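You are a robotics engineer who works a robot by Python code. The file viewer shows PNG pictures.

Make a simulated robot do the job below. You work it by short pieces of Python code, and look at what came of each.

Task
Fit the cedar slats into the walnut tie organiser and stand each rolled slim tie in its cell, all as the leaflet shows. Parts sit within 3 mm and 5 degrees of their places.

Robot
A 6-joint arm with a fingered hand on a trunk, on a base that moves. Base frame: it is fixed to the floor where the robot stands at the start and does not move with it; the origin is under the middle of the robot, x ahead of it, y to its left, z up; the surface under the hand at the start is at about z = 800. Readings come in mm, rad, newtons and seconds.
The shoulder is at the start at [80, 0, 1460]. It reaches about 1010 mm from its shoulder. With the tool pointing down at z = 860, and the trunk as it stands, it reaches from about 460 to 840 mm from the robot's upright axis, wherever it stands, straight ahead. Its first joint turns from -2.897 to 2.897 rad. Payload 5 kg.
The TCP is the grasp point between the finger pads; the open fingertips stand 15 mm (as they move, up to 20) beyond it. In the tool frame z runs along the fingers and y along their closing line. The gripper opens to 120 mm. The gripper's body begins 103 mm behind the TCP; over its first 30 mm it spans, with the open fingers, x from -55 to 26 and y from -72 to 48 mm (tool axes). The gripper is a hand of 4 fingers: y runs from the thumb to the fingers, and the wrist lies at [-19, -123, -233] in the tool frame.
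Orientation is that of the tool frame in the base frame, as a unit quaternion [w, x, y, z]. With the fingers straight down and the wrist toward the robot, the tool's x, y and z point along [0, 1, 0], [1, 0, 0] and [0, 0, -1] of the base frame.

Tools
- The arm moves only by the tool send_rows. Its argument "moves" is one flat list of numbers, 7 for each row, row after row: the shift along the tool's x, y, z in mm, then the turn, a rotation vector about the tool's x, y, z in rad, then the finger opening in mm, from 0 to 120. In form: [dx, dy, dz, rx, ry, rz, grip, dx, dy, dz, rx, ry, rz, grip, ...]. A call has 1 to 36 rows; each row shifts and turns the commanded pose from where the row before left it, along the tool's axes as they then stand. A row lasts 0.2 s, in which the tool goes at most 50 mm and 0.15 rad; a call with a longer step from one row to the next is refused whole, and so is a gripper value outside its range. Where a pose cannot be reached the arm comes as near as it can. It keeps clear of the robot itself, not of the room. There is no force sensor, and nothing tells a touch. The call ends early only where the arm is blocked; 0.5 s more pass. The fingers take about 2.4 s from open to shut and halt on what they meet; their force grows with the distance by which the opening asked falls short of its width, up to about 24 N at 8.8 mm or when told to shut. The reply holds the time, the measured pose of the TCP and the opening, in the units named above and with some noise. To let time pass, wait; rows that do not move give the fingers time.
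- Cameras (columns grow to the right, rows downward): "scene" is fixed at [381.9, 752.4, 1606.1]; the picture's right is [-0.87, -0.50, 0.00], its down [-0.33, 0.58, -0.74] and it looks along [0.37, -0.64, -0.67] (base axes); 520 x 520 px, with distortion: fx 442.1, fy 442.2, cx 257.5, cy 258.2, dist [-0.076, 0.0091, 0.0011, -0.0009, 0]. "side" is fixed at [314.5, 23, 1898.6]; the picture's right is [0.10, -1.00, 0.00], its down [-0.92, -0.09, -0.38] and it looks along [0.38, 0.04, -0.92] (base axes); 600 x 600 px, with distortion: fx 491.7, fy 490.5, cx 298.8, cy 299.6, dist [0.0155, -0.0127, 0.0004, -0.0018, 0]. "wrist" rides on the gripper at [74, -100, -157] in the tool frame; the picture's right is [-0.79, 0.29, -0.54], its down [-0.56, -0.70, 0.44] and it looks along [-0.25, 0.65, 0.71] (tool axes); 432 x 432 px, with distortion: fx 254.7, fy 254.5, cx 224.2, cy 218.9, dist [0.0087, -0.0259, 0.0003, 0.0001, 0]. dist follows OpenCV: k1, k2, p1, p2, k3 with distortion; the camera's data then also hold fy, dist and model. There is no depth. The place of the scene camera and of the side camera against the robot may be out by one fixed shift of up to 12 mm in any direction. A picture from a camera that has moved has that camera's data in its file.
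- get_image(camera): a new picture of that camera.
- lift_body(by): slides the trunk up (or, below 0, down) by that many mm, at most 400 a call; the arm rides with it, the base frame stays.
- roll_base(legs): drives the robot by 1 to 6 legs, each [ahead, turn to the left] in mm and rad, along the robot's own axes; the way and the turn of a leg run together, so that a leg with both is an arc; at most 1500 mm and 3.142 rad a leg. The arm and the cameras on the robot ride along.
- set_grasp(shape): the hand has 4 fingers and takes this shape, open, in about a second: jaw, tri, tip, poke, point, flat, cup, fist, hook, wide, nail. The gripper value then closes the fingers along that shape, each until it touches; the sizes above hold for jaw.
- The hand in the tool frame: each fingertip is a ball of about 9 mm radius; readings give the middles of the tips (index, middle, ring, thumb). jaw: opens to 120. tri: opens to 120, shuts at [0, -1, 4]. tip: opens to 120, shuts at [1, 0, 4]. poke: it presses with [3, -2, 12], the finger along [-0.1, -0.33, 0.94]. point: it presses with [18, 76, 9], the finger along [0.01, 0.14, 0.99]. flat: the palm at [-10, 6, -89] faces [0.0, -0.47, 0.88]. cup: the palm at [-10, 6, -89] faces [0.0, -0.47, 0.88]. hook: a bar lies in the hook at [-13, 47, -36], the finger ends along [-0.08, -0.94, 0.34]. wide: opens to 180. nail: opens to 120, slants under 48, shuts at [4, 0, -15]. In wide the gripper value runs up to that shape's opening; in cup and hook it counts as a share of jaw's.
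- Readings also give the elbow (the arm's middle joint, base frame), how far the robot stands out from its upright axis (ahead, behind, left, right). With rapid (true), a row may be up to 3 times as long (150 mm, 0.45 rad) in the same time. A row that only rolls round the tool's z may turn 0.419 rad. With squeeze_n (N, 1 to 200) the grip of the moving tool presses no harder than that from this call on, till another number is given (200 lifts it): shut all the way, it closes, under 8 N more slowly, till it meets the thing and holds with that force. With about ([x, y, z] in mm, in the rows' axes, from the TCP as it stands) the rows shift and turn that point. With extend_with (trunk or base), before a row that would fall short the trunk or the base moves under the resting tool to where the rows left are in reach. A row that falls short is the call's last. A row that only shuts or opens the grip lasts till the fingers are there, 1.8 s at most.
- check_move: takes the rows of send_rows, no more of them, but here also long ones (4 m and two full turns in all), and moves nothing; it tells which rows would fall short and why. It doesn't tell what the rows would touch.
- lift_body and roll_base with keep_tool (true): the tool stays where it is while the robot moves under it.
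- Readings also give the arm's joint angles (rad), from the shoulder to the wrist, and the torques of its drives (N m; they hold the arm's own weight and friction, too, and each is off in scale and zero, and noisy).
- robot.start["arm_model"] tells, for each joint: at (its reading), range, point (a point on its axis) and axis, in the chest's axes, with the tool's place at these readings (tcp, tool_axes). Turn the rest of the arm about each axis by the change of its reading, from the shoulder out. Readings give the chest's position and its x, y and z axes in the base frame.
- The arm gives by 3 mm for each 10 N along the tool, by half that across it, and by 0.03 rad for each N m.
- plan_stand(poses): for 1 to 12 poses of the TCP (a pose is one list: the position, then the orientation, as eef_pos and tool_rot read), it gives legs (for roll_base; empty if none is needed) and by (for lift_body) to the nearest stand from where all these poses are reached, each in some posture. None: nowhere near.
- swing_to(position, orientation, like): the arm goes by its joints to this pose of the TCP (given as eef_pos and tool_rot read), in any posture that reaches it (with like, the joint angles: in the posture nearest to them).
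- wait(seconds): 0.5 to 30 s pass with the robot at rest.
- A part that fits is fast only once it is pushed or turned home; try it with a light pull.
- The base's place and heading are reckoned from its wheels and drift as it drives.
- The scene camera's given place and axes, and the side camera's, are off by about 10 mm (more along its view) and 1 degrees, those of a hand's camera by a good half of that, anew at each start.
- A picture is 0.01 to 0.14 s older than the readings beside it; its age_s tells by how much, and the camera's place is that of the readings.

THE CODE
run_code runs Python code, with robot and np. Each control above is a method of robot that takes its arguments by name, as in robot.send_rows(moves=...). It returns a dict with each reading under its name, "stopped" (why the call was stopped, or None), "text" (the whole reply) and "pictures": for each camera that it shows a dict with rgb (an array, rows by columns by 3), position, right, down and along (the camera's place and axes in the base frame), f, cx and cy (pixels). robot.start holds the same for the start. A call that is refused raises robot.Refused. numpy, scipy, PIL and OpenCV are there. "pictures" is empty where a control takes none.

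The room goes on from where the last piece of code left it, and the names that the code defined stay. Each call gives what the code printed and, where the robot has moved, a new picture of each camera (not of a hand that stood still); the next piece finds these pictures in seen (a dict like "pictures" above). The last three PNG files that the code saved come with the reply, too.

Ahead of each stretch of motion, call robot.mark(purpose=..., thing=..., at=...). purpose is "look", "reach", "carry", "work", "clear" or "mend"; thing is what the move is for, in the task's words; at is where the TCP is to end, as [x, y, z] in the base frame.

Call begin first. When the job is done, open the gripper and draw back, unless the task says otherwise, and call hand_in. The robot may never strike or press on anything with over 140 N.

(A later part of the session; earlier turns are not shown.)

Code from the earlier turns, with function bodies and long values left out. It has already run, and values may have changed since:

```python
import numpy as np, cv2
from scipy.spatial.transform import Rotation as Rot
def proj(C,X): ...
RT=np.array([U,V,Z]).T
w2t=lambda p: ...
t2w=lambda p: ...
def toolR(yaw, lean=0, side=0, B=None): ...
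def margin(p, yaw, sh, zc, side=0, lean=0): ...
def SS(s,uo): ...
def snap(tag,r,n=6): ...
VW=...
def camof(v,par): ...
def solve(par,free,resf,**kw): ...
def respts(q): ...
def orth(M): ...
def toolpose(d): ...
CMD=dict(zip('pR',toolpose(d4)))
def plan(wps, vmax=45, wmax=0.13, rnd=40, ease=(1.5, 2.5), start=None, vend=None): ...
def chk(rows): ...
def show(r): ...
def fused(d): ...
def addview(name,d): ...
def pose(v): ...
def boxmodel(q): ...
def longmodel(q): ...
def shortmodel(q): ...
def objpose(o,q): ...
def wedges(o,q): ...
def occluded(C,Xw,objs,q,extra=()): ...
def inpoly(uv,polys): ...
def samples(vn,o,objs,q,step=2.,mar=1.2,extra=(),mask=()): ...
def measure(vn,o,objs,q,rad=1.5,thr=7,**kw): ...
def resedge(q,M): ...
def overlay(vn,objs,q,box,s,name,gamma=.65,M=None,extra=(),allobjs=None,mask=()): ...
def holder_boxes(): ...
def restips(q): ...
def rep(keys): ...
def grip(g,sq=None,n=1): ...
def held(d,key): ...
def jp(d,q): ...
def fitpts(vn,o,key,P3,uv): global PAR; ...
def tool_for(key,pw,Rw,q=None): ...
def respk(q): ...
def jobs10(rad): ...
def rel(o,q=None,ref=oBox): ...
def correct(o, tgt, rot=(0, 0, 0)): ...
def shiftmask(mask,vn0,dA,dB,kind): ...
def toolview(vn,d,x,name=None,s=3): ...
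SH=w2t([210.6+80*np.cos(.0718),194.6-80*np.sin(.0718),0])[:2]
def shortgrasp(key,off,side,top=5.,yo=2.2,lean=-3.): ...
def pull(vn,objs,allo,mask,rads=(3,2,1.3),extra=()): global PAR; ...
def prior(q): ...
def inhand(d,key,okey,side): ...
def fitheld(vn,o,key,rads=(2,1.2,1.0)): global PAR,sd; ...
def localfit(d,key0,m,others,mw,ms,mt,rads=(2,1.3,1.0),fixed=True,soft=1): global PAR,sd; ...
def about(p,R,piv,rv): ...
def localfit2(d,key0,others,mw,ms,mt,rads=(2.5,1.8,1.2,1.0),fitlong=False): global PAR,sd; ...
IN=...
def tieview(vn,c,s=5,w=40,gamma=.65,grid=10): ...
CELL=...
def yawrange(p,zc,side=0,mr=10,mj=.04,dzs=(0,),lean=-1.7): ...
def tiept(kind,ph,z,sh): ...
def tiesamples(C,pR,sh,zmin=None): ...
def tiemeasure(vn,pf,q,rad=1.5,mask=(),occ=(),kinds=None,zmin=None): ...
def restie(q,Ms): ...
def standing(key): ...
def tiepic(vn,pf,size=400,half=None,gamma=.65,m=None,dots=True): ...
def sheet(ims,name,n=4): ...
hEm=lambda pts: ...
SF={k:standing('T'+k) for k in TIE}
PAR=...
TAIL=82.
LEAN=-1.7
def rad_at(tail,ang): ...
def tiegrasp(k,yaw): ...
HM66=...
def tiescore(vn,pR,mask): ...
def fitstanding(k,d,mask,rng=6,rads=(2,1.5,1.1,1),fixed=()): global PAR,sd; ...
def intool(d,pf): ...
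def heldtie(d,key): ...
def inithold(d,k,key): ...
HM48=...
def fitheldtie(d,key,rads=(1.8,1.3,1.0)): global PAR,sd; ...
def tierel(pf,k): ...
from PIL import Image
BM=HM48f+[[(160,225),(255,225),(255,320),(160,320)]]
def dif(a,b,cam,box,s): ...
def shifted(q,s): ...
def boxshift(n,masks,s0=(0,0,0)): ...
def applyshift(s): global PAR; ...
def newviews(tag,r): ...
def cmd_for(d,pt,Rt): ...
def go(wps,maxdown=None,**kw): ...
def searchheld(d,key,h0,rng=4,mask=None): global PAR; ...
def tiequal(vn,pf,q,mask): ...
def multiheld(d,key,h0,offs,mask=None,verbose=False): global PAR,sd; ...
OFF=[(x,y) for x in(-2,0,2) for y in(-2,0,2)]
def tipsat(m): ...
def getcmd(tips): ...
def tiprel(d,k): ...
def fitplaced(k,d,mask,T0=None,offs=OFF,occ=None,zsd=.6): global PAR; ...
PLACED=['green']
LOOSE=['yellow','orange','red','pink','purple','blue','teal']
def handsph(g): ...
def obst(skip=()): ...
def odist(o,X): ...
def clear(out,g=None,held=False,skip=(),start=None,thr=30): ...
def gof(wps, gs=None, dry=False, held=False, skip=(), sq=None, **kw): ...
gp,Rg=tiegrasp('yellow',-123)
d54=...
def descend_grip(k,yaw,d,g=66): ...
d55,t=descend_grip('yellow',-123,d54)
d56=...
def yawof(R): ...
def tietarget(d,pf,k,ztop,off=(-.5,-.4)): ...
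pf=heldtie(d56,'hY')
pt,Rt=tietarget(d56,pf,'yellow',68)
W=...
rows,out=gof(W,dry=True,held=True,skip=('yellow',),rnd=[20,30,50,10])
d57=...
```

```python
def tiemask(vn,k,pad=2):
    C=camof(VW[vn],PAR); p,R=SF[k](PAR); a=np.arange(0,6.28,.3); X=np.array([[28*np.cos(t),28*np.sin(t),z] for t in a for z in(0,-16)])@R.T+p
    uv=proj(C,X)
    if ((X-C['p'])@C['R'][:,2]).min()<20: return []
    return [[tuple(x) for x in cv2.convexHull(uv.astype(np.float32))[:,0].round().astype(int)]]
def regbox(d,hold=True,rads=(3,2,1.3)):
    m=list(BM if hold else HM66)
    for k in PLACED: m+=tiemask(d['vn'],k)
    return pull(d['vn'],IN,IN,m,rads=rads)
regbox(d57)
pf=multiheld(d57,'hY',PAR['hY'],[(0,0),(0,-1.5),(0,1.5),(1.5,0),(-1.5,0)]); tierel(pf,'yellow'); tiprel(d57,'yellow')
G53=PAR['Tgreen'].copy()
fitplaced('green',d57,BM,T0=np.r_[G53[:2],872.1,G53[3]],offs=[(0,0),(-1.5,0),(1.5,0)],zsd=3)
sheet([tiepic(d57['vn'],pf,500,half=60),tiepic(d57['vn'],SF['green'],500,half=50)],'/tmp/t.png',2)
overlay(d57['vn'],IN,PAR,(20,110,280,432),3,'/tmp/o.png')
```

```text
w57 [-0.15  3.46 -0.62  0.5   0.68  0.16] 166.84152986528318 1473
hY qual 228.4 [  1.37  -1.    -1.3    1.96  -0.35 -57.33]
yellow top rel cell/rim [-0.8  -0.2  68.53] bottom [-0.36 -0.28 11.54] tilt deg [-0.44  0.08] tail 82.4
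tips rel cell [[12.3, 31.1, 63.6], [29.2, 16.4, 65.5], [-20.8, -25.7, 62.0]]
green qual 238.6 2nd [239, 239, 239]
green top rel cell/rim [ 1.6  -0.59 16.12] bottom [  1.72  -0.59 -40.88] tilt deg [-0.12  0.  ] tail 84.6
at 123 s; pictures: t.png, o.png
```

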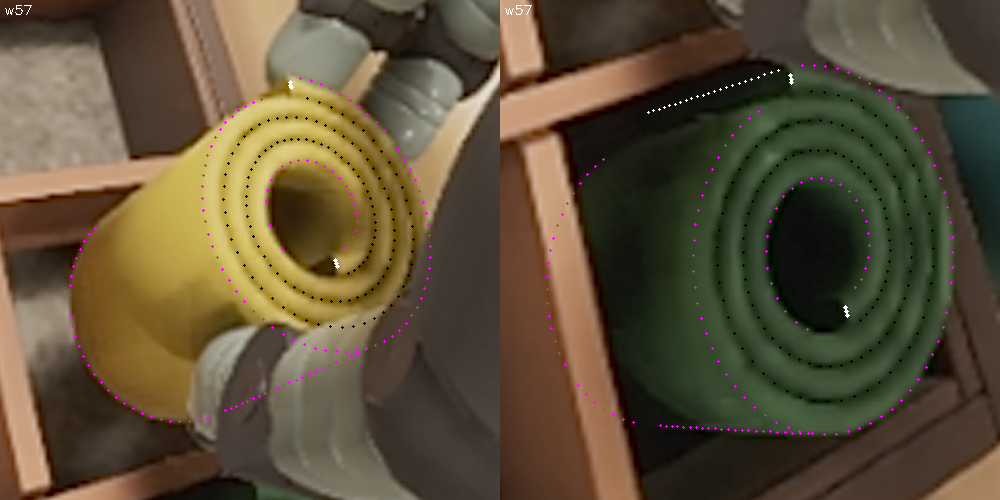

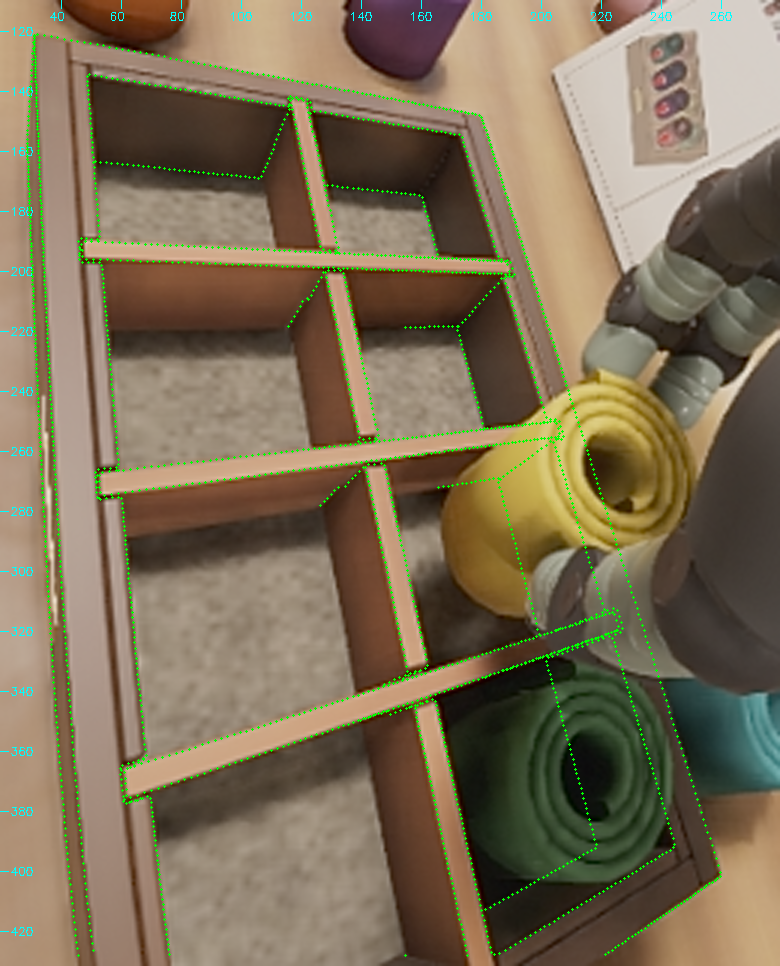

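```python
def lower(k,key,d,ztop):
    pf=heldtie(d,key); pt,Rt=tietarget(d,pf,k,ztop); p,R=cmd_for(d,pt,Rt); assert np.allclose(d['cmd']['p'],CMD['p'])
    st=w2t(p-CMD['p']); print('step',st,'rot',w2t(Rot.from_matrix(R@CMD['R'].T).as_rotvec())*1000); assert np.hypot(*st[:2])<7 and -62<st[2]<3
    W=[(p,R,0,14)]
    if np.hypot(*st[:2])>2 and st[2]<-30: W=[(p+[0,0,-st[2]-12],R,0,12)]+W
    r=gof(W,held=True,skip=(k,'box'),ease=(1.2,3) if st[2]<-10 else (.5,.5),rnd=6)
    d1=newviews('set'+k,r); regbox(d1); pf=multiheld(d1,key,PAR[key],[(0,0),(0,-1.5),(0,1.5)]); c,Q=tierel(pf,k); tiprel(d1,k); return d1,c,Q
d58,c,Q=lower('yellow','hY',d57,18.6)
```

```text
step [  0.15  -0.2  -49.95] rot [ 1.3   5.68 -6.71]
clear {'hE': (21.3, 6, 5), 'green': (9.5, 6, 11)}
6 rows; every row is in reach ; end [653.7 331.5 873.1] min z 873.1
t 124.9 tcp(table) [654.5 331.7 872.7] err [ 0.7  0.1 -0.4] rot err mrad [ 0.8 -3.   1.2] w 46.2 stopped None
  tips [[11.6, 31.1, 4.9], [-10.8, 30.9, 3.0], [-33.4, -4.5, -77.4], [0.1, -33.6, 4.0]] q [0.387, -0.021, 0.0, 1.7, 0.586, -1.318, -1.051] chest z 1510.6 tq [1.31, 13.26, 1.28, 5.57, 1.28, 0.96, -0.02]
w58 [-1.62  1.94 -1.07  0.75  0.69  0.58] 152.66384716355338 1521
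hY qual 206.2 [  1.32  -0.98  -1.3    1.87  -0.71 -57.3 ]
yellow top rel cell/rim [ 0.75 -0.43 18.67] bottom [  1.4   -0.64 -38.33] tilt deg [-0.65  0.21] tail 81.9
tips rel cell [[14.1, 30.7, 13.7], [30.8, 15.9, 15.5], [-19.5, -25.7, 12.2]]
at 125 s; pictures: scene, wrist, side
```

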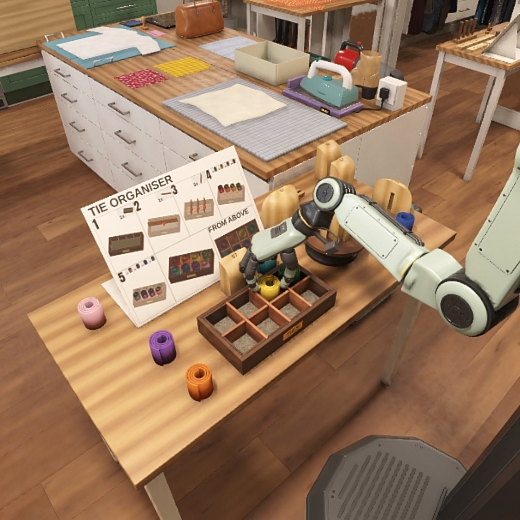

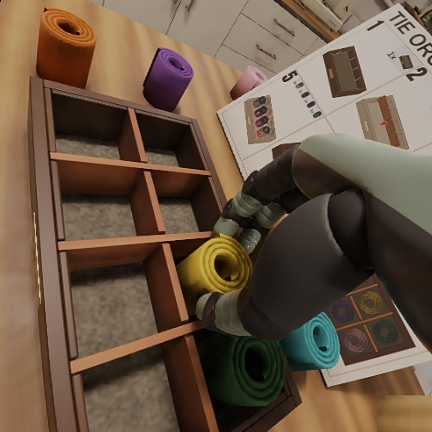

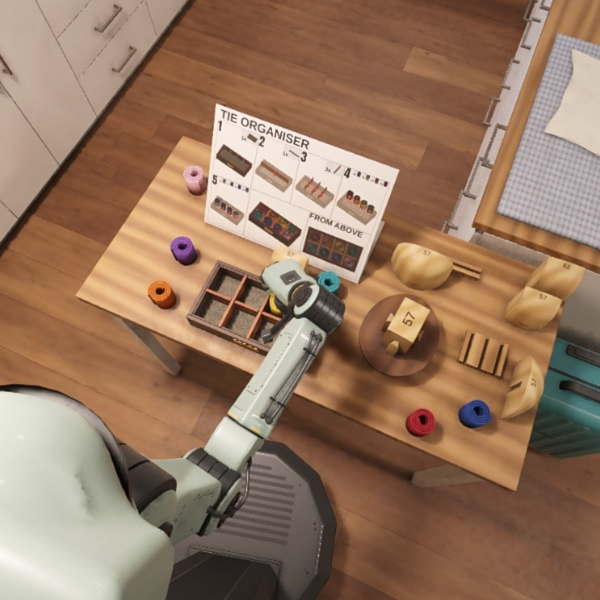

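```python
r=gof([(CMD['p']+t2w([-2.0,0.2,0]),CMD['R'],0,4)],held=True,skip=('yellow','box'),ease=(.2,.2))
d59=newviews('setY2',r); regbox(d59); pf=multiheld(d59,'hY',PAR['hY'],[(0,0)]); c,Q=tierel(pf,'yellow'); tiprel(d59,'yellow')
def release(k,g=57):
    robot.mark(purpose='clear',thing=k+' tie',at=[float(x) for x in CMD['p']+[0,0,32]])
    r=grip(g); d1=newviews('rel'+k,r); regbox(d1); tiprel(d1,k)
    fitplaced(k,d1,HM48,T0=np.r_[CELL[k][:2],872.1,np.radians(TAIL+.6)],zsd=2)
    LOOSE.remove(k); PLACED.append(k); return d1
b=c-Q[:,2]*57
if np.hypot(b[0]+.3,b[1]+.3)<1.3:
    d60=release('yellow'); Image.fromarray(tiepic(d60['vn'],SF['yellow'],500,half=60)).save('/tmp/t.png')
```

```text
clear {'hE': (21.9, 1, 5), 'green': (9.8, 1, 11)}
1 rows; every row is in reach ; end [651.7 331.7 873.1] min z 873.1
t 125.3 tcp(table) [653.  332.2 873. ] err [ 1.3  0.5 -0.1] rot err mrad [ 0.4 -5.   1.1] w 46.2 stopped None
  tips [[11.6, 31.1, 4.9], [-10.8, 30.9, 3.0], [-33.4, -4.5, -77.4], [0.1, -33.6, 4.0]] q [0.387, -0.026, 0.0, 1.705, 0.586, -1.316, -1.051] chest z 1510.6 tq [1.01, 12.55, 1.52, 6.06, 1.08, 1.04, 0.2]
w59 [-1.08  2.25 -2.33  0.62  0.75  0.49] 150.03902564280926 1497
hY qual 205.6 [  1.52  -1.31  -1.78   2.36  -0.69 -57.6 ]
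yellow top rel cell/rim [-1.61 -0.15 18.98] bottom [ -1.19  -0.72 -38.01] tilt deg [-0.43  0.57] tail 81.5
tips rel cell [[12.1, 31.1, 13.6], [28.9, 16.3, 15.4], [-21.5, -25.3, 12.0]]
t 126.8 tcp(table) [653.  332.3 873. ] err [ 1.2  0.6 -0.1] rot err mrad [-1.2 -2.6  1.2] w 56.3 stopped None
  tips [[12.2, 37.3, 4.7], [-11.8, 37.4, 4.2], [-33.4, -7.4, -71.0], [0.0, -38.5, 3.4]] q [0.387, -0.026, 0.0, 1.705, 0.586, -1.318, -1.049] chest z 1510.6 tq [1.57, 12.95, 1.58, 5.98, 1.06, 0.89, 0.12]
w60 [-1.95  0.69 -2.11  0.55  0.9   0.48] 139.00993381363426 1487
tips rel cell [[15.6, 36.4, 14.1], [33.8, 20.8, 14.6], [-24.7, -28.9, 12.5]]
yellow qual 225.4 2nd [225, 214, 214, 214, 214, 74, 74, 73, 55]
yellow top rel cell/rim [ 0.07  0.89 15.72] bottom [  0.19   0.89 -41.28] tilt deg [-0.12  0.  ] tail 78.8
at 127 s; pictures: scene, wrist, side, t.png
```

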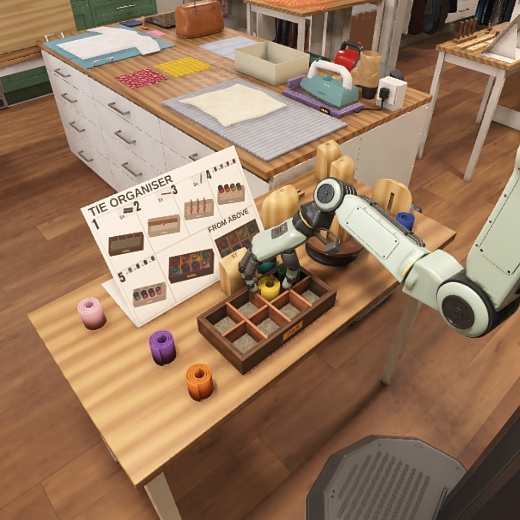

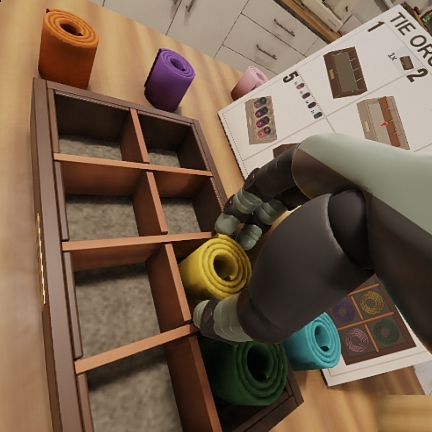

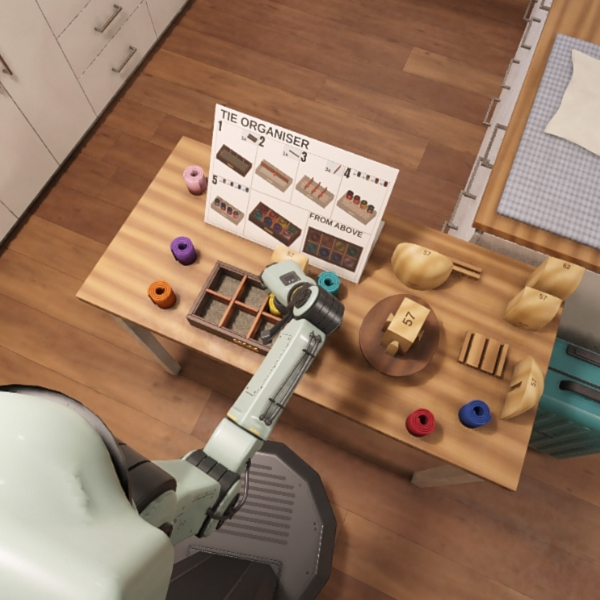

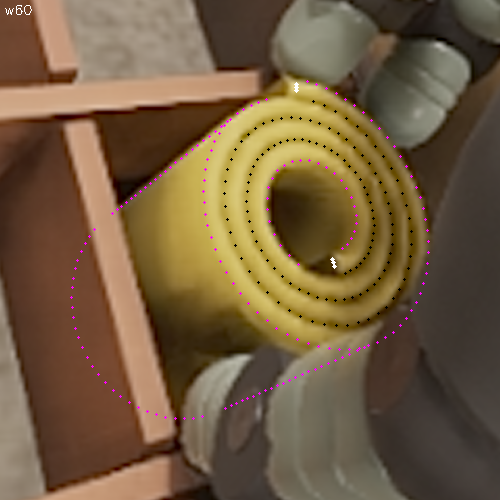

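```python
def placeclear(k,yaw,g=57):
    R=toolR(yaw,LEAN); p=t2w(CELL[k]+[0,0,17.3]); S=handsph(g); X=(p+S[:,:3]@R.T)@RT
    o={n:round(float((odist(ob,X)-S[:,3]).min()),1) for n,ob in obst((k,'box')).items()}; return {n:v for n,v in o.items() if v<25}
for y in (45,55,65,75):
    gp,Rg=tiegrasp('orange',y); py=y+82.6-np.degrees(PAR['Torange'][3]); print(y,round(py),np.round(margin(w2t(gp),y,SH,1510.6),2),np.round(margin(CELL['orange']+[0,0,70],py,SH,1510.6),2),placeclear('orange',py))
```

```text
45 -10 [193.93   1.11 360.34] [258.95   0.81 338.34] {'hE': 12.2, 'yellow': 23.8}
55 0 [188.68   1.07 368.34] [263.52   0.87 331.72] {'hE': 11.4}
65 10 [180.5    1.01 380.63] [264.59   0.91 330.16] {'hE': 11.6}
75 20 [169.75   0.92 396.45] [262.1    0.91 333.79] {'hE': 16.2}
at 127 s; pictures: none, as the robot has not moved
```

```python
def approach(k,yaw,mids,rnd,g=66,dry=False,gfrom=2,rng=4.5):
    gp,Rg=tiegrasp(k,yaw)
    W=[(CMD['p']+[0,0,32],CMD['R'],g,25)]+[(t2w(m[:3]),toolR(m[3],LEAN),g) for m in mids]+[(gp+[0,0,26],Rg,g)]
    if dry: return gof(W,gs=[(0,CMD['g']),(gfrom,g)],dry=True,rnd=rnd)
    robot.mark(purpose='reach',thing=k+' tie',at=[float(x) for x in gp])
    r=gof(W,gs=[(0,CMD['g']),(gfrom,g)],rnd=rnd)
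    d=newviews('above'+k,r); fitstanding(k,d,HM66,rng=rng); print('in tool',intool(d,SF[k]))
    Image.fromarray(tiepic(d['vn'],SF[k],500,half=60)).save('/tmp/t.png'); return d
rows,out=approach('orange',78,[(580,560,908,75)],[14,30],dry=True)
d61=approach('orange',78,[(580,560,908,75)],[14,30])
```

```text
clear {'hE': (22.7, 1, 5), 'box': (3.8, 1, 11), 'green': (9.2, 1, 11), 'yellow': (1.0, 1, 0), 'orange': (14.0, 10, 11)}
10 rows; every row is in reach ; end [570.2 597.1 884. ] min z 881.0
clear {'hE': (22.7, 1, 5), 'box': (3.8, 1, 11), 'green': (9.2, 1, 11), 'yellow': (1.0, 1, 0), 'orange': (14.0, 10, 11)}
10 rows; every row is in reach ; end [570.2 597.1 884. ] min z 881.0
t 129.3 tcp(table) [568.4 599.6 884.4] err [-1.8  2.5  0.4] rot err mrad [-2.6 -0.4  3. ] w 64.3 stopped None
  tips [[10.9, 40.7, 4.8], [-11.1, 41.8, 5.2], [-33.1, -8.0, -65.6], [-0.1, -42.8, 4.5]] q [-0.274, 0.045, 0.0, 1.662, 0.511, -1.26, -0.89] chest z 1510.6 tq [1.6, 14.17, 1.28, 6.81, 1.08, 1.18, 0.05]
orange [570.6  596.04 860.   138.55] moved [ 0.52 -0.43  0.68  0.63] cost 18.6 236
in tool [-1.63 -3.4  24.29]
at 129 s; pictures: scene, wrist, side, t.png
```

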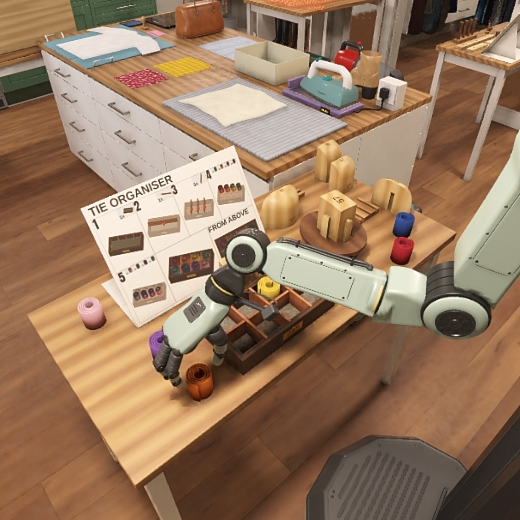

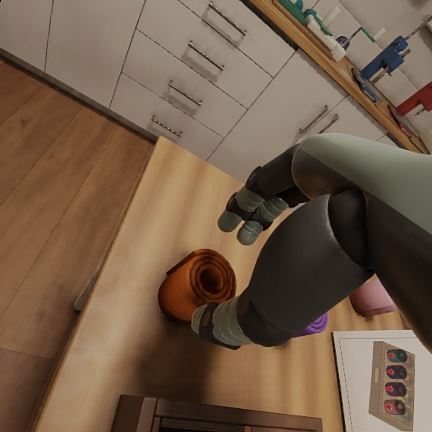

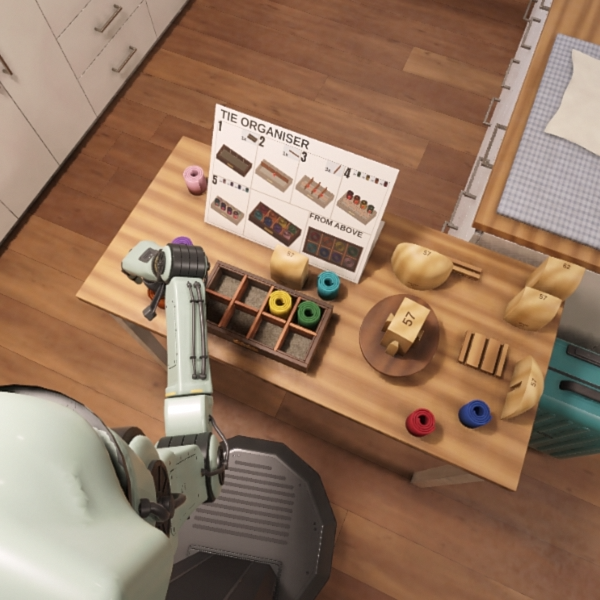

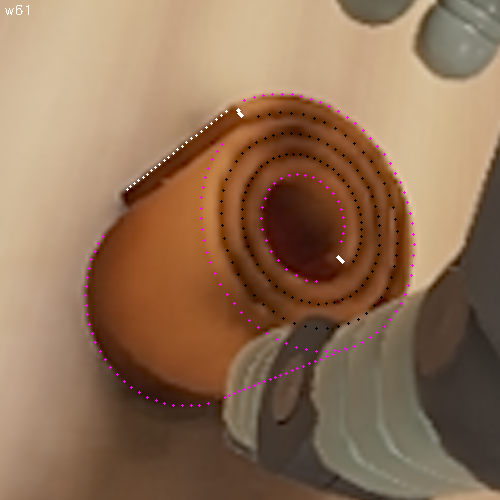

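```python
def descend_grip(k,yaw,d,key,g=66,frac=.5):
    gp,Rg=tiegrasp(k,yaw); p,R=cmd_for(d,gp,Rg); p=gp+frac*(p-gp); st=w2t(p-CMD['p']); print('step',st); assert np.linalg.norm(st)<40 and st[2]<0 and np.allclose(d['cmd']['p'],CMD['p'])
    r=gof([(p,R,g,12)],skip=(k,),ease=(1,2)); d1=newviews('at'+k,r); fitstanding(k,d1,HM66,rng=1.5); t=intool(d1,SF[k]); print('in tool',t)
    if abs(t[0])<2.5 and -4.2<t[2]<-.3 and abs(t[1]+.7)<3:
        r=grip(0,sq=8); d2=newviews('grip'+k,r); inithold(d1,k,key); pf=multiheld(d2,key,PAR[key],OFF)
        Image.fromarray(tiepic(d2['vn'],pf,500,half=60)).save('/tmp/t.png'); return d2
    print('NOT GRIPPED'); return d1
d63=descend_grip('orange',78,d61,'hO')
```

```text
step [  0.86  -1.39 -26.18]
clear {'box': (24.0, 4, 12)}
4 rows; every row is in reach ; end [571.1 595.7 857.8] min z 857.8
t 130.4 tcp(table) [568.4 597.5 856.8] err [-2.6  1.8 -1. ] rot err mrad [-2.2  0.5  4.7] w 64.3 stopped None
  tips [[10.9, 40.7, 4.8], [-11.1, 41.8, 5.2], [-33.1, -8.0, -65.6], [-0.1, -42.8, 4.5]] q [-0.267, 0.042, 0.0, 1.587, 0.529, -1.194, -0.935] chest z 1510.6 tq [1.16, 16.2, 1.29, 6.75, 0.87, 0.95, 0.18]
orange [570.4  596.19 860.6  138.4 ] moved [-0.2   0.15  0.6  -0.15] cost 20.3 201
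in tool [-1.11 -0.39 -3.5 ]
t 131.7 tcp(table) [568.5 597.6 857.1] err [-2.6  1.9 -0.7] rot err mrad [-2.2  0.5  5.2] w 47.8 stopped None
  tips [[11.1, 31.0, 4.1], [-10.9, 32.8, 5.3], [-32.4, -7.8, -66.6], [-0.2, -34.9, 3.7]] q [-0.267, 0.042, 0.0, 1.587, 0.529, -1.194, -0.935] chest z 1510.6 tq [1.36, 15.35, 1.99, 6.22, 1.06, 1.09, 0.18]
hO qual 200.6 [ -1.05  -1.25  -3.29   1.69   0.55 -26.36]
at 132 s; pictures: scene, wrist, side, t.png
```

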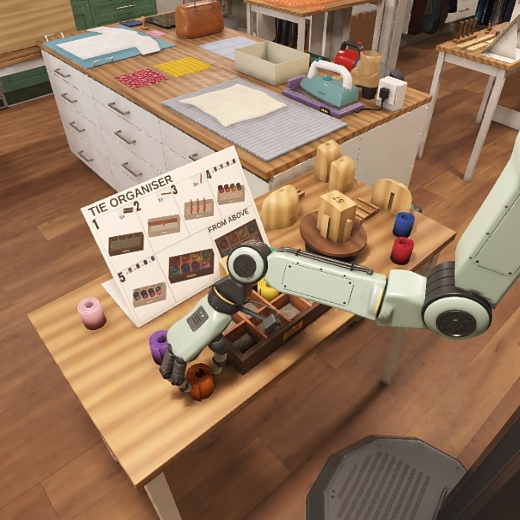

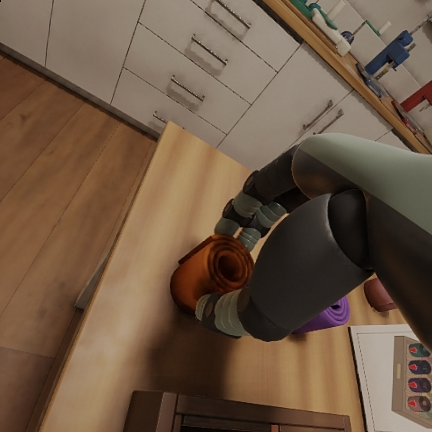

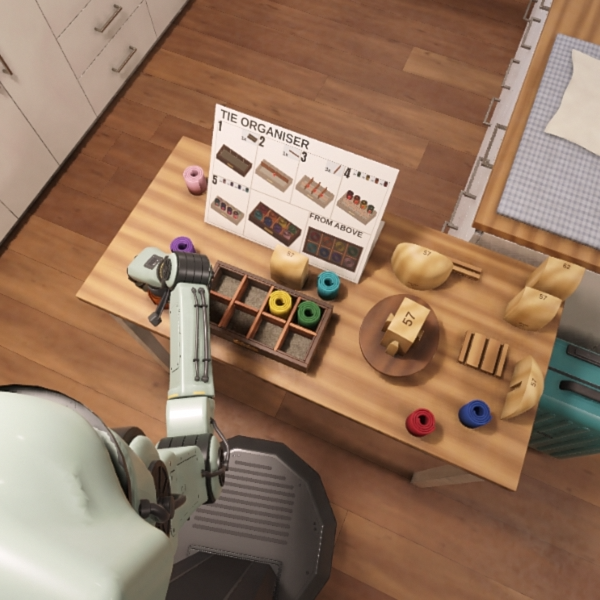

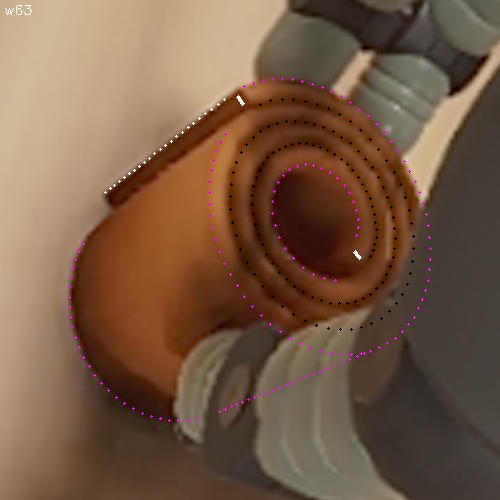

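```python
def tietarget(d,pf,k,ztop,off=(-.4,-.3),rel=1.0):
    p,R=pf(PAR); pt=t2w(CELL[k]+[off[0],off[1],ztop]); Rt=RT@Rot.from_rotvec([0,0,PAR['box'][5]+np.radians(TAIL)]).as_matrix()
    pj,Rj=jp(d,PAR); dR=Rt@R.T; Rn=dR@Rj; y=Rn[:,1]*[1,1,0]; return pt+dR@(pj-p)-rel*y,Rn
def carry(k,key,d,mids,rnd,up=40,pre=(0,0,16),dry=False,ztop=68,dyaw=0):
    pf=heldtie(d,key); pt,Rt=tietarget(d,pf,k,ztop); print('hover',w2t(pt),round(yawof(Rt),1))
    W=[(CMD['p']+[0,0,up],CMD['R'],0,20)]+[(t2w(m[:3]),toolR(m[3],LEAN),0) for m in mids]+[(pt+t2w(pre),Rot.from_rotvec([0,0,np.radians(dyaw)]).as_matrix()@Rt,0),(pt,Rt,0,12)]
    if dry: return gof(W,dry=True,held=True,skip=(k,),rnd=rnd)
    robot.mark(purpose='carry',thing=k+' tie',at=[float(x) for x in pt-[0,0,50]])
    r=gof(W,held=True,skip=(k,),rnd=rnd); return hovercheck(k,key,r)
def hovercheck(k,key,r):
    d1=newviews('hov'+k,r); regbox(d1)
    pf=multiheld(d1,key,PAR[key],[(0,0),(0,-1.5),(0,1.5),(1.5,0),(-1.5,0)]); tierel(pf,k); tiprel(d1,k)
    Image.fromarray(tiepic(d1['vn'],pf,500,half=60)).save('/tmp/t.png'); return d1
rows,out=carry('orange','hO',d63,[(578,572,930,72)],[20,25,20],pre=(-3,8,10),dyaw=3,dry=True)
print([tuple(w2t(o[0]).round().astype(int).tolist()) for o in out])
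```

```text
hover [651.61 401.14 920.61] 18.8
clear {'box': (10.4, 13, 30), 'yellow': (13.5, 13, 27)}
13 rows; every row is in reach ; end [651.6 401.1 920.6] min z 864.4
[(571, 596, 864), (571, 595, 884), (573, 588, 908), (580, 569, 926), (591, 542, 930), (601, 518, 930), (612, 495, 930), (622, 471, 930), (632, 448, 930), (642, 424, 930), (649, 407, 927), (651, 403, 922), (652, 401, 921)]
at 132 s; pictures: scene, wrist, side
```

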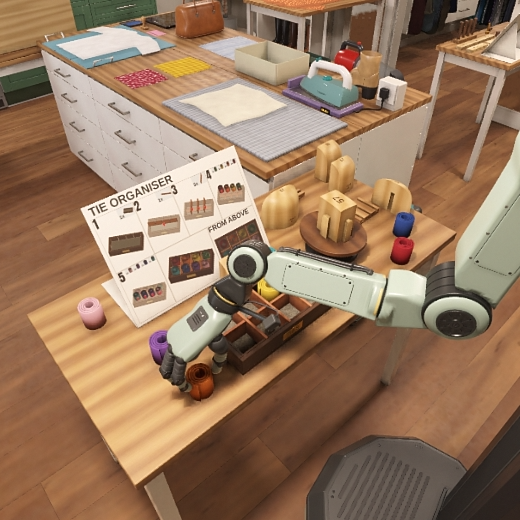

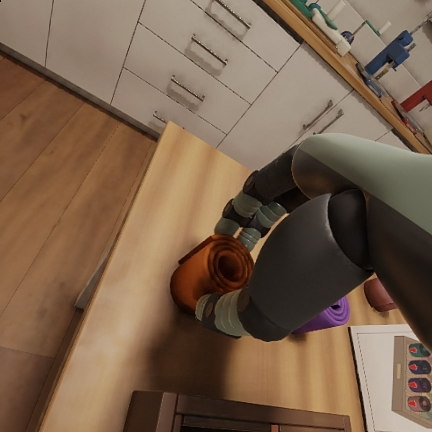

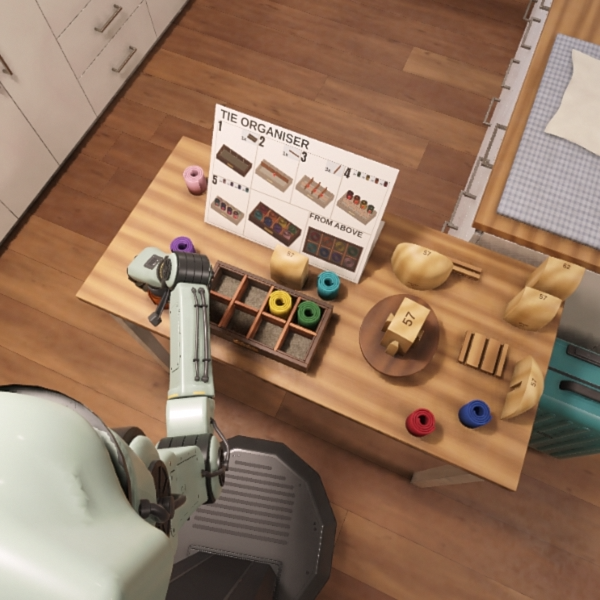

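```python
d64=carry('orange','hO',d63,[(578,572,930,72)],[20,25,20],pre=(-3,8,10),dyaw=3)
```

```text
hover [651.61 401.14 920.61] 18.8
clear {'box': (10.4, 13, 30), 'yellow': (13.5, 13, 27)}
13 rows; every row is in reach ; end [651.6 401.1 920.6] min z 864.4
t 134.8 tcp(table) [652.9 402.8 921.3] err [1.2 1.6 0.7] rot err mrad [ 0.5  6.  -0.3] w 46.2 stopped None
  tips [[11.1, 31.0, 4.1], [-10.5, 31.8, 5.1], [-34.0, -5.7, -76.9], [0.3, -33.8, 3.4]] q [0.019, -0.119, 0.0, 1.948, 0.059, -1.161, -0.108] chest z 1510.6 tq [0.63, 11.32, 1.51, 6.91, 0.03, 1.67, 0.11]
w64 [ 0.74 -4.92  1.72 -1.1  -0.51 -0.46] 102.16603302945707 1146
hO qual 226.1 [ -0.85  -0.82  -3.23   2.45   0.59 -26.84]
orange top rel cell/rim [-0.62  0.5  68.5 ] bottom [-1.26  0.37 11.5 ] tilt deg [0.64 0.13] tail 81.6
tips rel cell [[26.0, 21.9, 62.1], [33.6, 1.7, 61.3], [-32.0, -8.8, 60.8]]
at 135 s; pictures: scene, wrist, side, t.png
```

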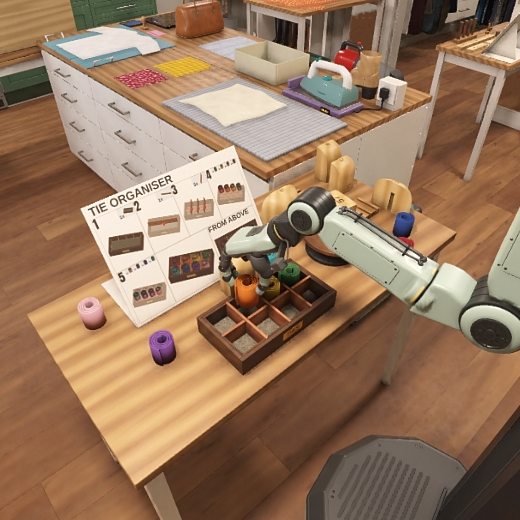

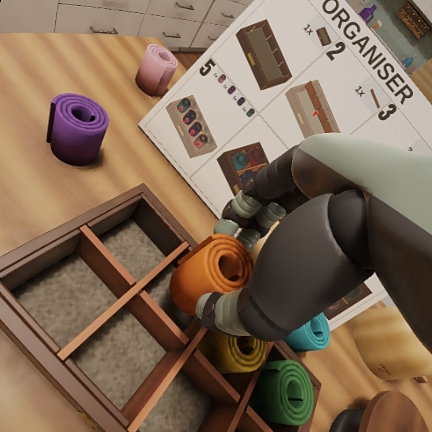

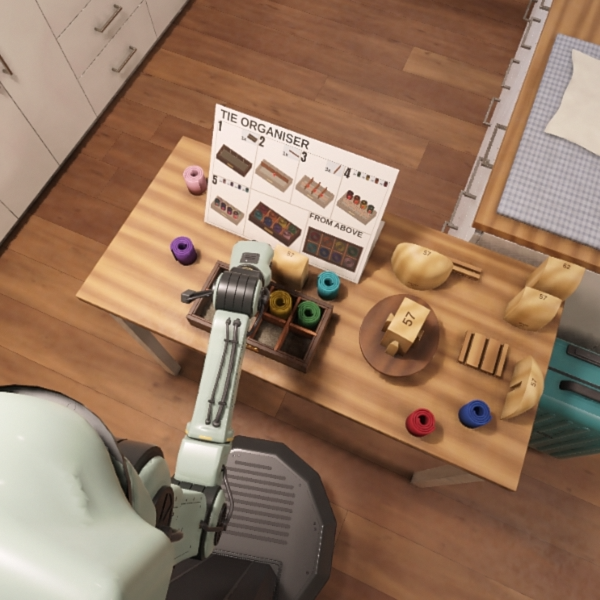

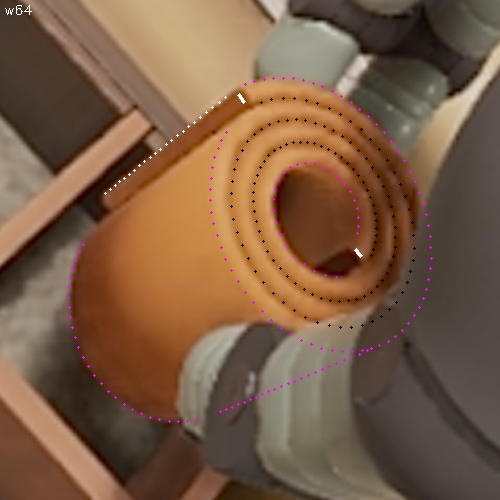

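```python
def lower(k,key,d,ztop,du=(-.7,0)):
    pf=heldtie(d,key); pt,Rt=tietarget(d,pf,k,ztop); p,R=cmd_for(d,pt,Rt); p=p+t2w([du[0],du[1],0]); assert np.allclose(d['cmd']['p'],CMD['p'])
    st=w2t(p-CMD['p']); print('step',st,'rot',w2t(Rot.from_matrix(R@CMD['R'].T).as_rotvec())*1000); assert np.hypot(*st[:2])<7 and -62<st[2]<3
    W=[(p,R,0,14)]
    if np.hypot(*st[:2])>2.5 and st[2]<-30: W=[(p+[0,0,-st[2]-12],R,0,12)]+W
    r=gof(W,held=True,skip=(k,'box'),ease=(1.2,3) if st[2]<-10 else (.5,.5),rnd=6)
    d1=newviews('set'+k,r); regbox(d1); pf=multiheld(d1,key,PAR[key],[(0,0),(0,-1.5),(0,1.5)]); c,Q=tierel(pf,k); tiprel(d1,k)
    b=c-Q[:,2]*45; y=w2t(CMD['R'][:,1]); e=b[:2]+1.0*y[:2]-[-.3,-.2]; print('expected miss',e); return d1,e
d65,e=lower('orange','hO',d64,20.6)
if np.hypot(*e)<1.2:
    d66=release('orange'); Image.fromarray(tiepic(d66['vn'],SF['orange'],500,half=60)).save('/tmp/t.png')
```

```text
step [ -1.52  -1.12 -47.89] rot [  2.43 -13.14   6.37]
clear {'hE': (19.4, 6, 5), 'yellow': (12.5, 6, 27)}
6 rows; every row is in reach ; end [650.1 400.  872.7] min z 872.7
t 136.5 tcp(table) [647.7 401.3 873.2] err [-2.4  1.2  0.5] rot err mrad [-0.3  4.8  4.6] w 46.2 stopped None
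  tips [[11.1, 31.0, 4.1], [-10.5, 31.8, 5.1], [-34.0, -5.7, -76.9], [0.3, -33.8, 3.4]] q [0.021, -0.141, 0.0, 1.824, 0.072, -1.004, -0.134] chest z 1510.6 tq [1.79, 11.8, 1.45, 6.68, 0.25, 1.71, 0.11]
w65 [ 0.14 -1.91 -0.11  0.09 -0.25 -0.58] 125.11016393183057 1125
hO qual 203.2 [ -0.66  -1.14  -3.7    2.86   0.62 -26.92]
orange top rel cell/rim [-3.92  0.1  20.62] bottom [ -4.36  -0.17 -36.37] tilt deg [0.44 0.27] tail 82.1
tips rel cell [[23.0, 21.7, 14.0], [30.8, 1.5, 13.3], [-34.8, -9.6, 12.2]]
expected miss [-3.02  0.41]
at 137 s; pictures: scene, wrist, side
```

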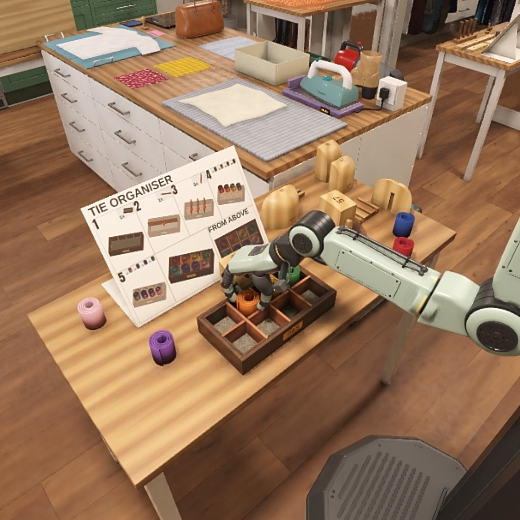

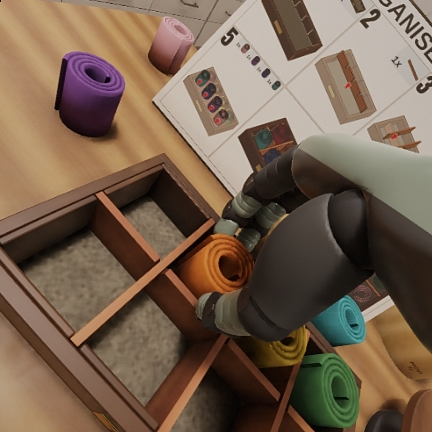

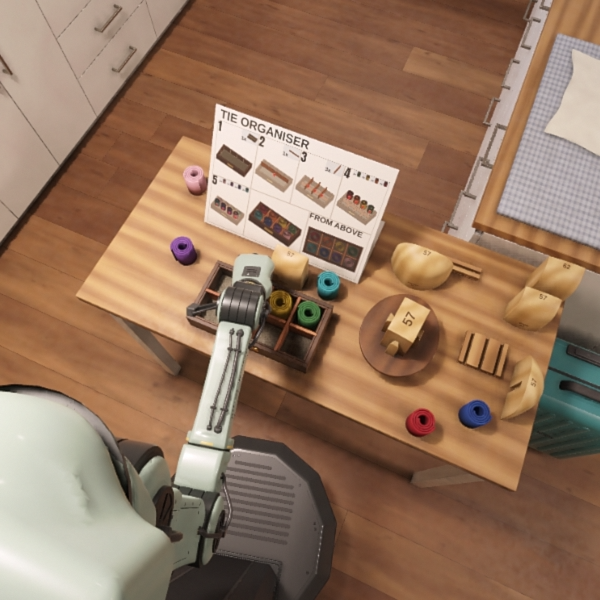

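```python
def trim(k,key,e,dz=0,gain=1.):
    r=gof([(CMD['p']+t2w([-gain*e[0],-gain*e[1],dz]),CMD['R'],0,3)],held=True,skip=(k,'box'),ease=(.2,.2))
    d1=newviews('trim'+k,r); regbox(d1); pf=multiheld(d1,key,PAR[key],[(0,0),(0,1)]); c,Q=tierel(pf,k); tiprel(d1,k)
    b=c-Q[:,2]*45; y=w2t(CMD['R'][:,1]); e=b[:2]+1.0*y[:2]-[-.3,-.2]; print('expected miss',e); return d1,e
d66,e=trim('orange','hO',e,gain=.9)
if np.hypot(*e)<1.2:
    d67=release('orange'); Image.fromarray(tiepic(d67['vn'],SF['orange'],500,half=60)).save('/tmp/t.png')
```

```text
clear {'hE': (17.2, 2, 5), 'yellow': (11.9, 2, 27)}
2 rows; every row is in reach ; end [652.8 399.7 872.7] min z 872.7
t 137.2 tcp(table) [650.1 401.2 871.9] err [-2.7  1.6 -0.8] rot err mrad [-0.3  4.8  4.6] w 46.2 stopped None
  tips [[11.1, 31.0, 4.1], [-10.5, 31.8, 5.1], [-34.0, -5.7, -76.9], [0.3, -33.8, 3.4]] q [0.026, -0.136, 0.0, 1.819, 0.075, -1.004, -0.138] chest z 1510.6 tq [1.15, 11.57, 1.99, 6.79, 0.2, 1.5, 0.0]
w66 [-0.04 -2.86  0.23  0.04 -0.28 -0.35] 131.73640684768878 1123
hO qual 193.0 [ -0.58  -1.28  -3.93   3.02   0.88 -30.05]
orange top rel cell/rim [-1.63 -0.56 20.55] bottom [ -2.25  -0.63 -36.45] tilt deg [0.62 0.06] tail 78.9
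tips rel cell [[25.4, 21.0, 13.7], [33.2, 0.8, 13.0], [-32.3, -10.3, 11.8]]
expected miss [-0.88 -0.08]
t 138.7 tcp(table) [649.8 401.1 871.8] err [-3.   1.5 -0.9] rot err mrad [-0.3  4.8  4.6] w 56.8 stopped None
  tips [[11.0, 36.6, 4.5], [-10.9, 38.0, 4.0], [-32.8, -6.6, -68.7], [-0.1, -38.7, 2.9]] q [0.024, -0.138, 0.0, 1.819, 0.075, -1.004, -0.138] chest z 1510.6 tq [1.34, 10.16, 1.62, 7.0, 0.1, 1.56, 0.21]
w67 [-0.15 -2.88 -0.29  0.43 -0.58 -0.03] 118.44448950345188 1107
tips rel cell [[30.5, 22.6, 13.5], [38.9, 2.4, 14.3], [-37.1, -12.4, 12.1]]
orange qual 221.4 2nd [221, 221, 220, 220, 219, 219, 117, 98, 84]
orange top rel cell/rim [-1.51 -0.24 16.63] bottom [ -1.39  -0.24 -40.37] tilt deg [-0.12  0.  ] tail 82.1
at 139 s; pictures: scene, wrist, side, t.png
```

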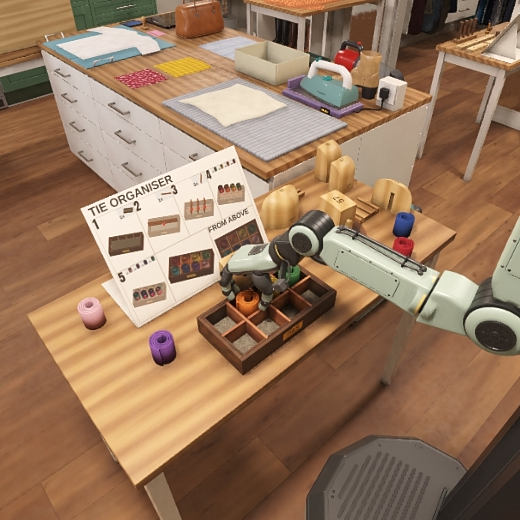

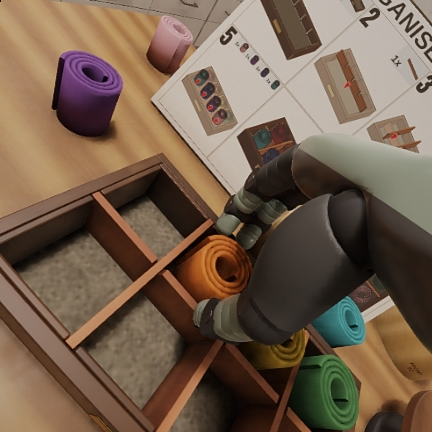

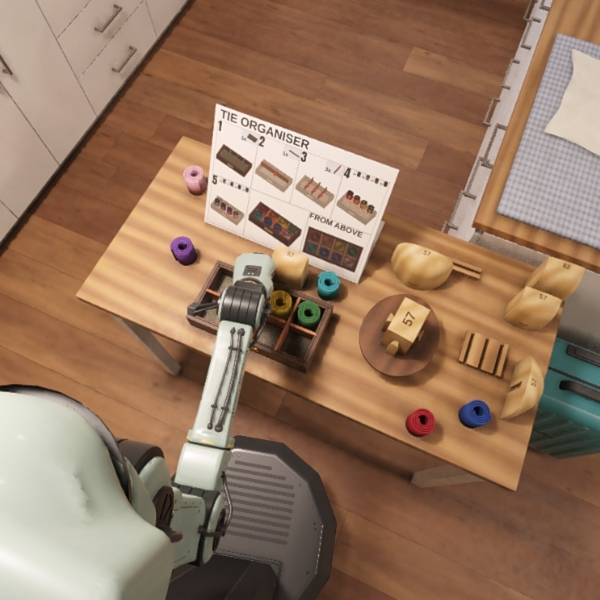

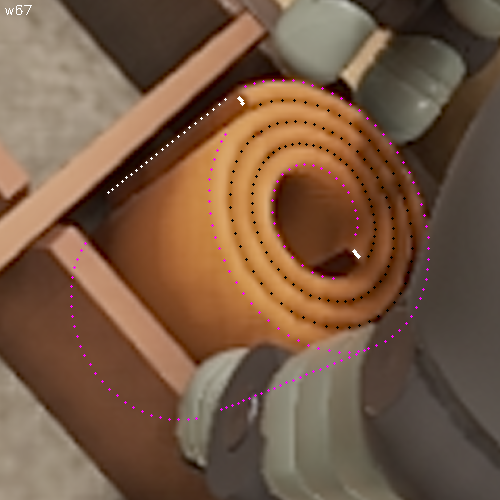

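```python
print(PAR['Tred']*[1,1,1,57.3])
for y in (-120,-125,-130):
    gp,Rg=tiegrasp('red',y); py=y+82.6-np.degrees(PAR['Tred'][3]); print(y,round(py),np.round(margin(w2t(gp),y,SH,1510.6),2),np.round(margin(w2t(gp)+[0,0,85],y+5,SH,1510.6),2),np.round(margin(CELL['red']+[0,0,70],py,SH,1510.6),2),placeclear('red',py))
rows,out=approach('red',-128,[(622,250,922,-45),(544,120,915,-95),(537,-10,903,-122)],[14,60,50,20],dry=True)
```

```text
[536.73 -46.28 859.77 -97.19]
-120 60 [155.75   0.47 416.57] [220.99   0.32 405.89] [215.58   0.72 398.36] {'orange': 1.1}
-125 55 [148.12   0.42 427.33] [212.75   0.27 416.52] [222.13   0.76 389.58] {'orange': 4.0}
-130 50 [140.36   0.37 438.14] [204.32   0.22 427.27] [228.08   0.8  381.53] {'orange': 7.2}
clear {'hE': (16.4, 2, 3), 'box': (3.2, 1, 11), 'yellow': (26.2, 1, 11), 'orange': (-2.1, 1, 11), 'red': (13.6, 24, 11)}
24 rows; every row is in reach ; end [536.3 -46.8 884. ] min z 880.7
at 139 s; pictures: scene, wrist, side
```

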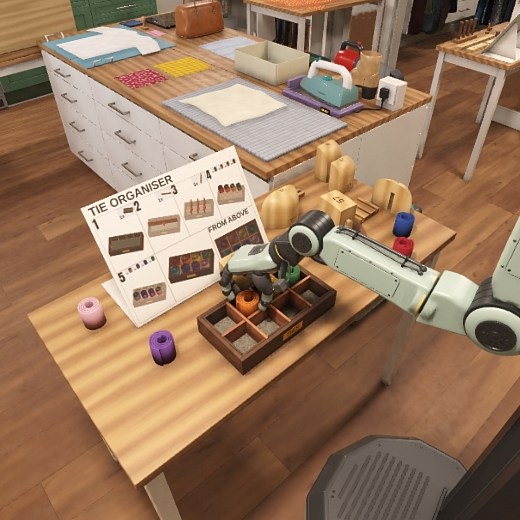

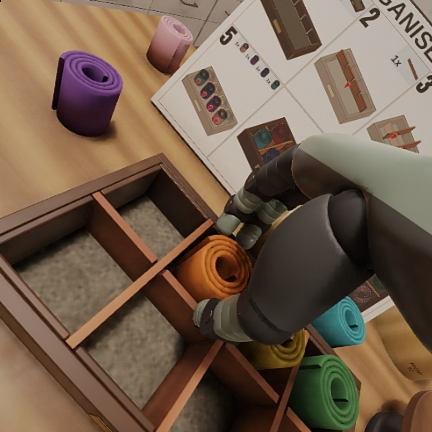

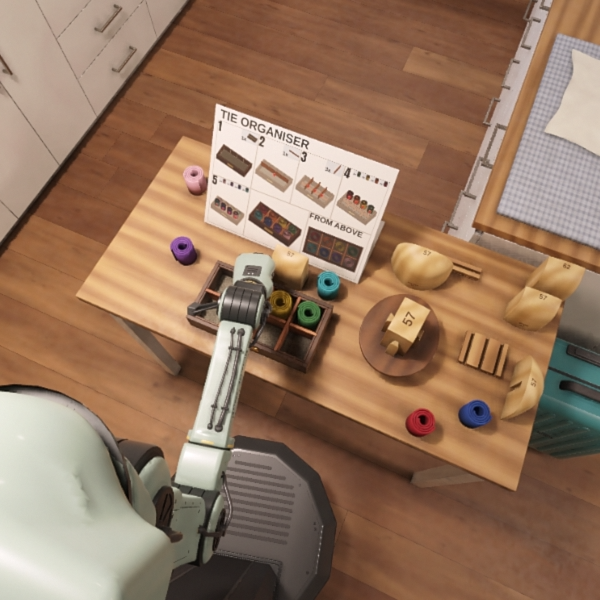

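```python
rows,out=approach('red',-130,[(622,250,922,-45),(544,120,915,-95),(537,-10,903,-124)],[14,60,50,20],dry=True)
assert 'every' in chk(rows)
d68=approach('red',-130,[(622,250,922,-45),(544,120,915,-95),(537,-10,903,-124)],[14,60,50,20])
```

```text
clear {'hE': (16.4, 2, 3), 'box': (3.3, 1, 11), 'yellow': (26.2, 1, 11), 'orange': (-2.1, 1, 11), 'red': (13.6, 24, 11)}
24 rows; every row is in reach ; end [536.3 -46.8 884. ] min z 880.8
clear {'hE': (16.4, 2, 3), 'box': (3.3, 1, 11), 'yellow': (26.2, 1, 11), 'orange': (-2.1, 1, 11), 'red': (13.6, 24, 11)}
24 rows; every row is in reach ; end [536.3 -46.8 884. ] min z 880.8
t 144.0 tcp(table) [534.4 -44.9 884.1] err [-1.9  1.9  0.1] rot err mrad [0.6 3.5 2.5] w 64.2 stopped None
  tips [[11.0, 41.7, 4.6], [-11.1, 41.7, 5.5], [-33.3, -8.0, -65.2], [0.1, -42.8, 3.0]] q [0.731, 0.143, 0.0, 1.541, -0.679, -1.796, 1.663] chest z 1510.6 tq [1.32, 16.04, 1.47, 6.24, -1.46, 0.16, 0.2]
red [537.52 -45.62 859.77 -95.35] moved [0.79 0.66 0.01 1.84] cost 18.3 256
in tool [ 2.24 -2.   24.17]
at 144 s; pictures: scene, wrist, side, t.png
```

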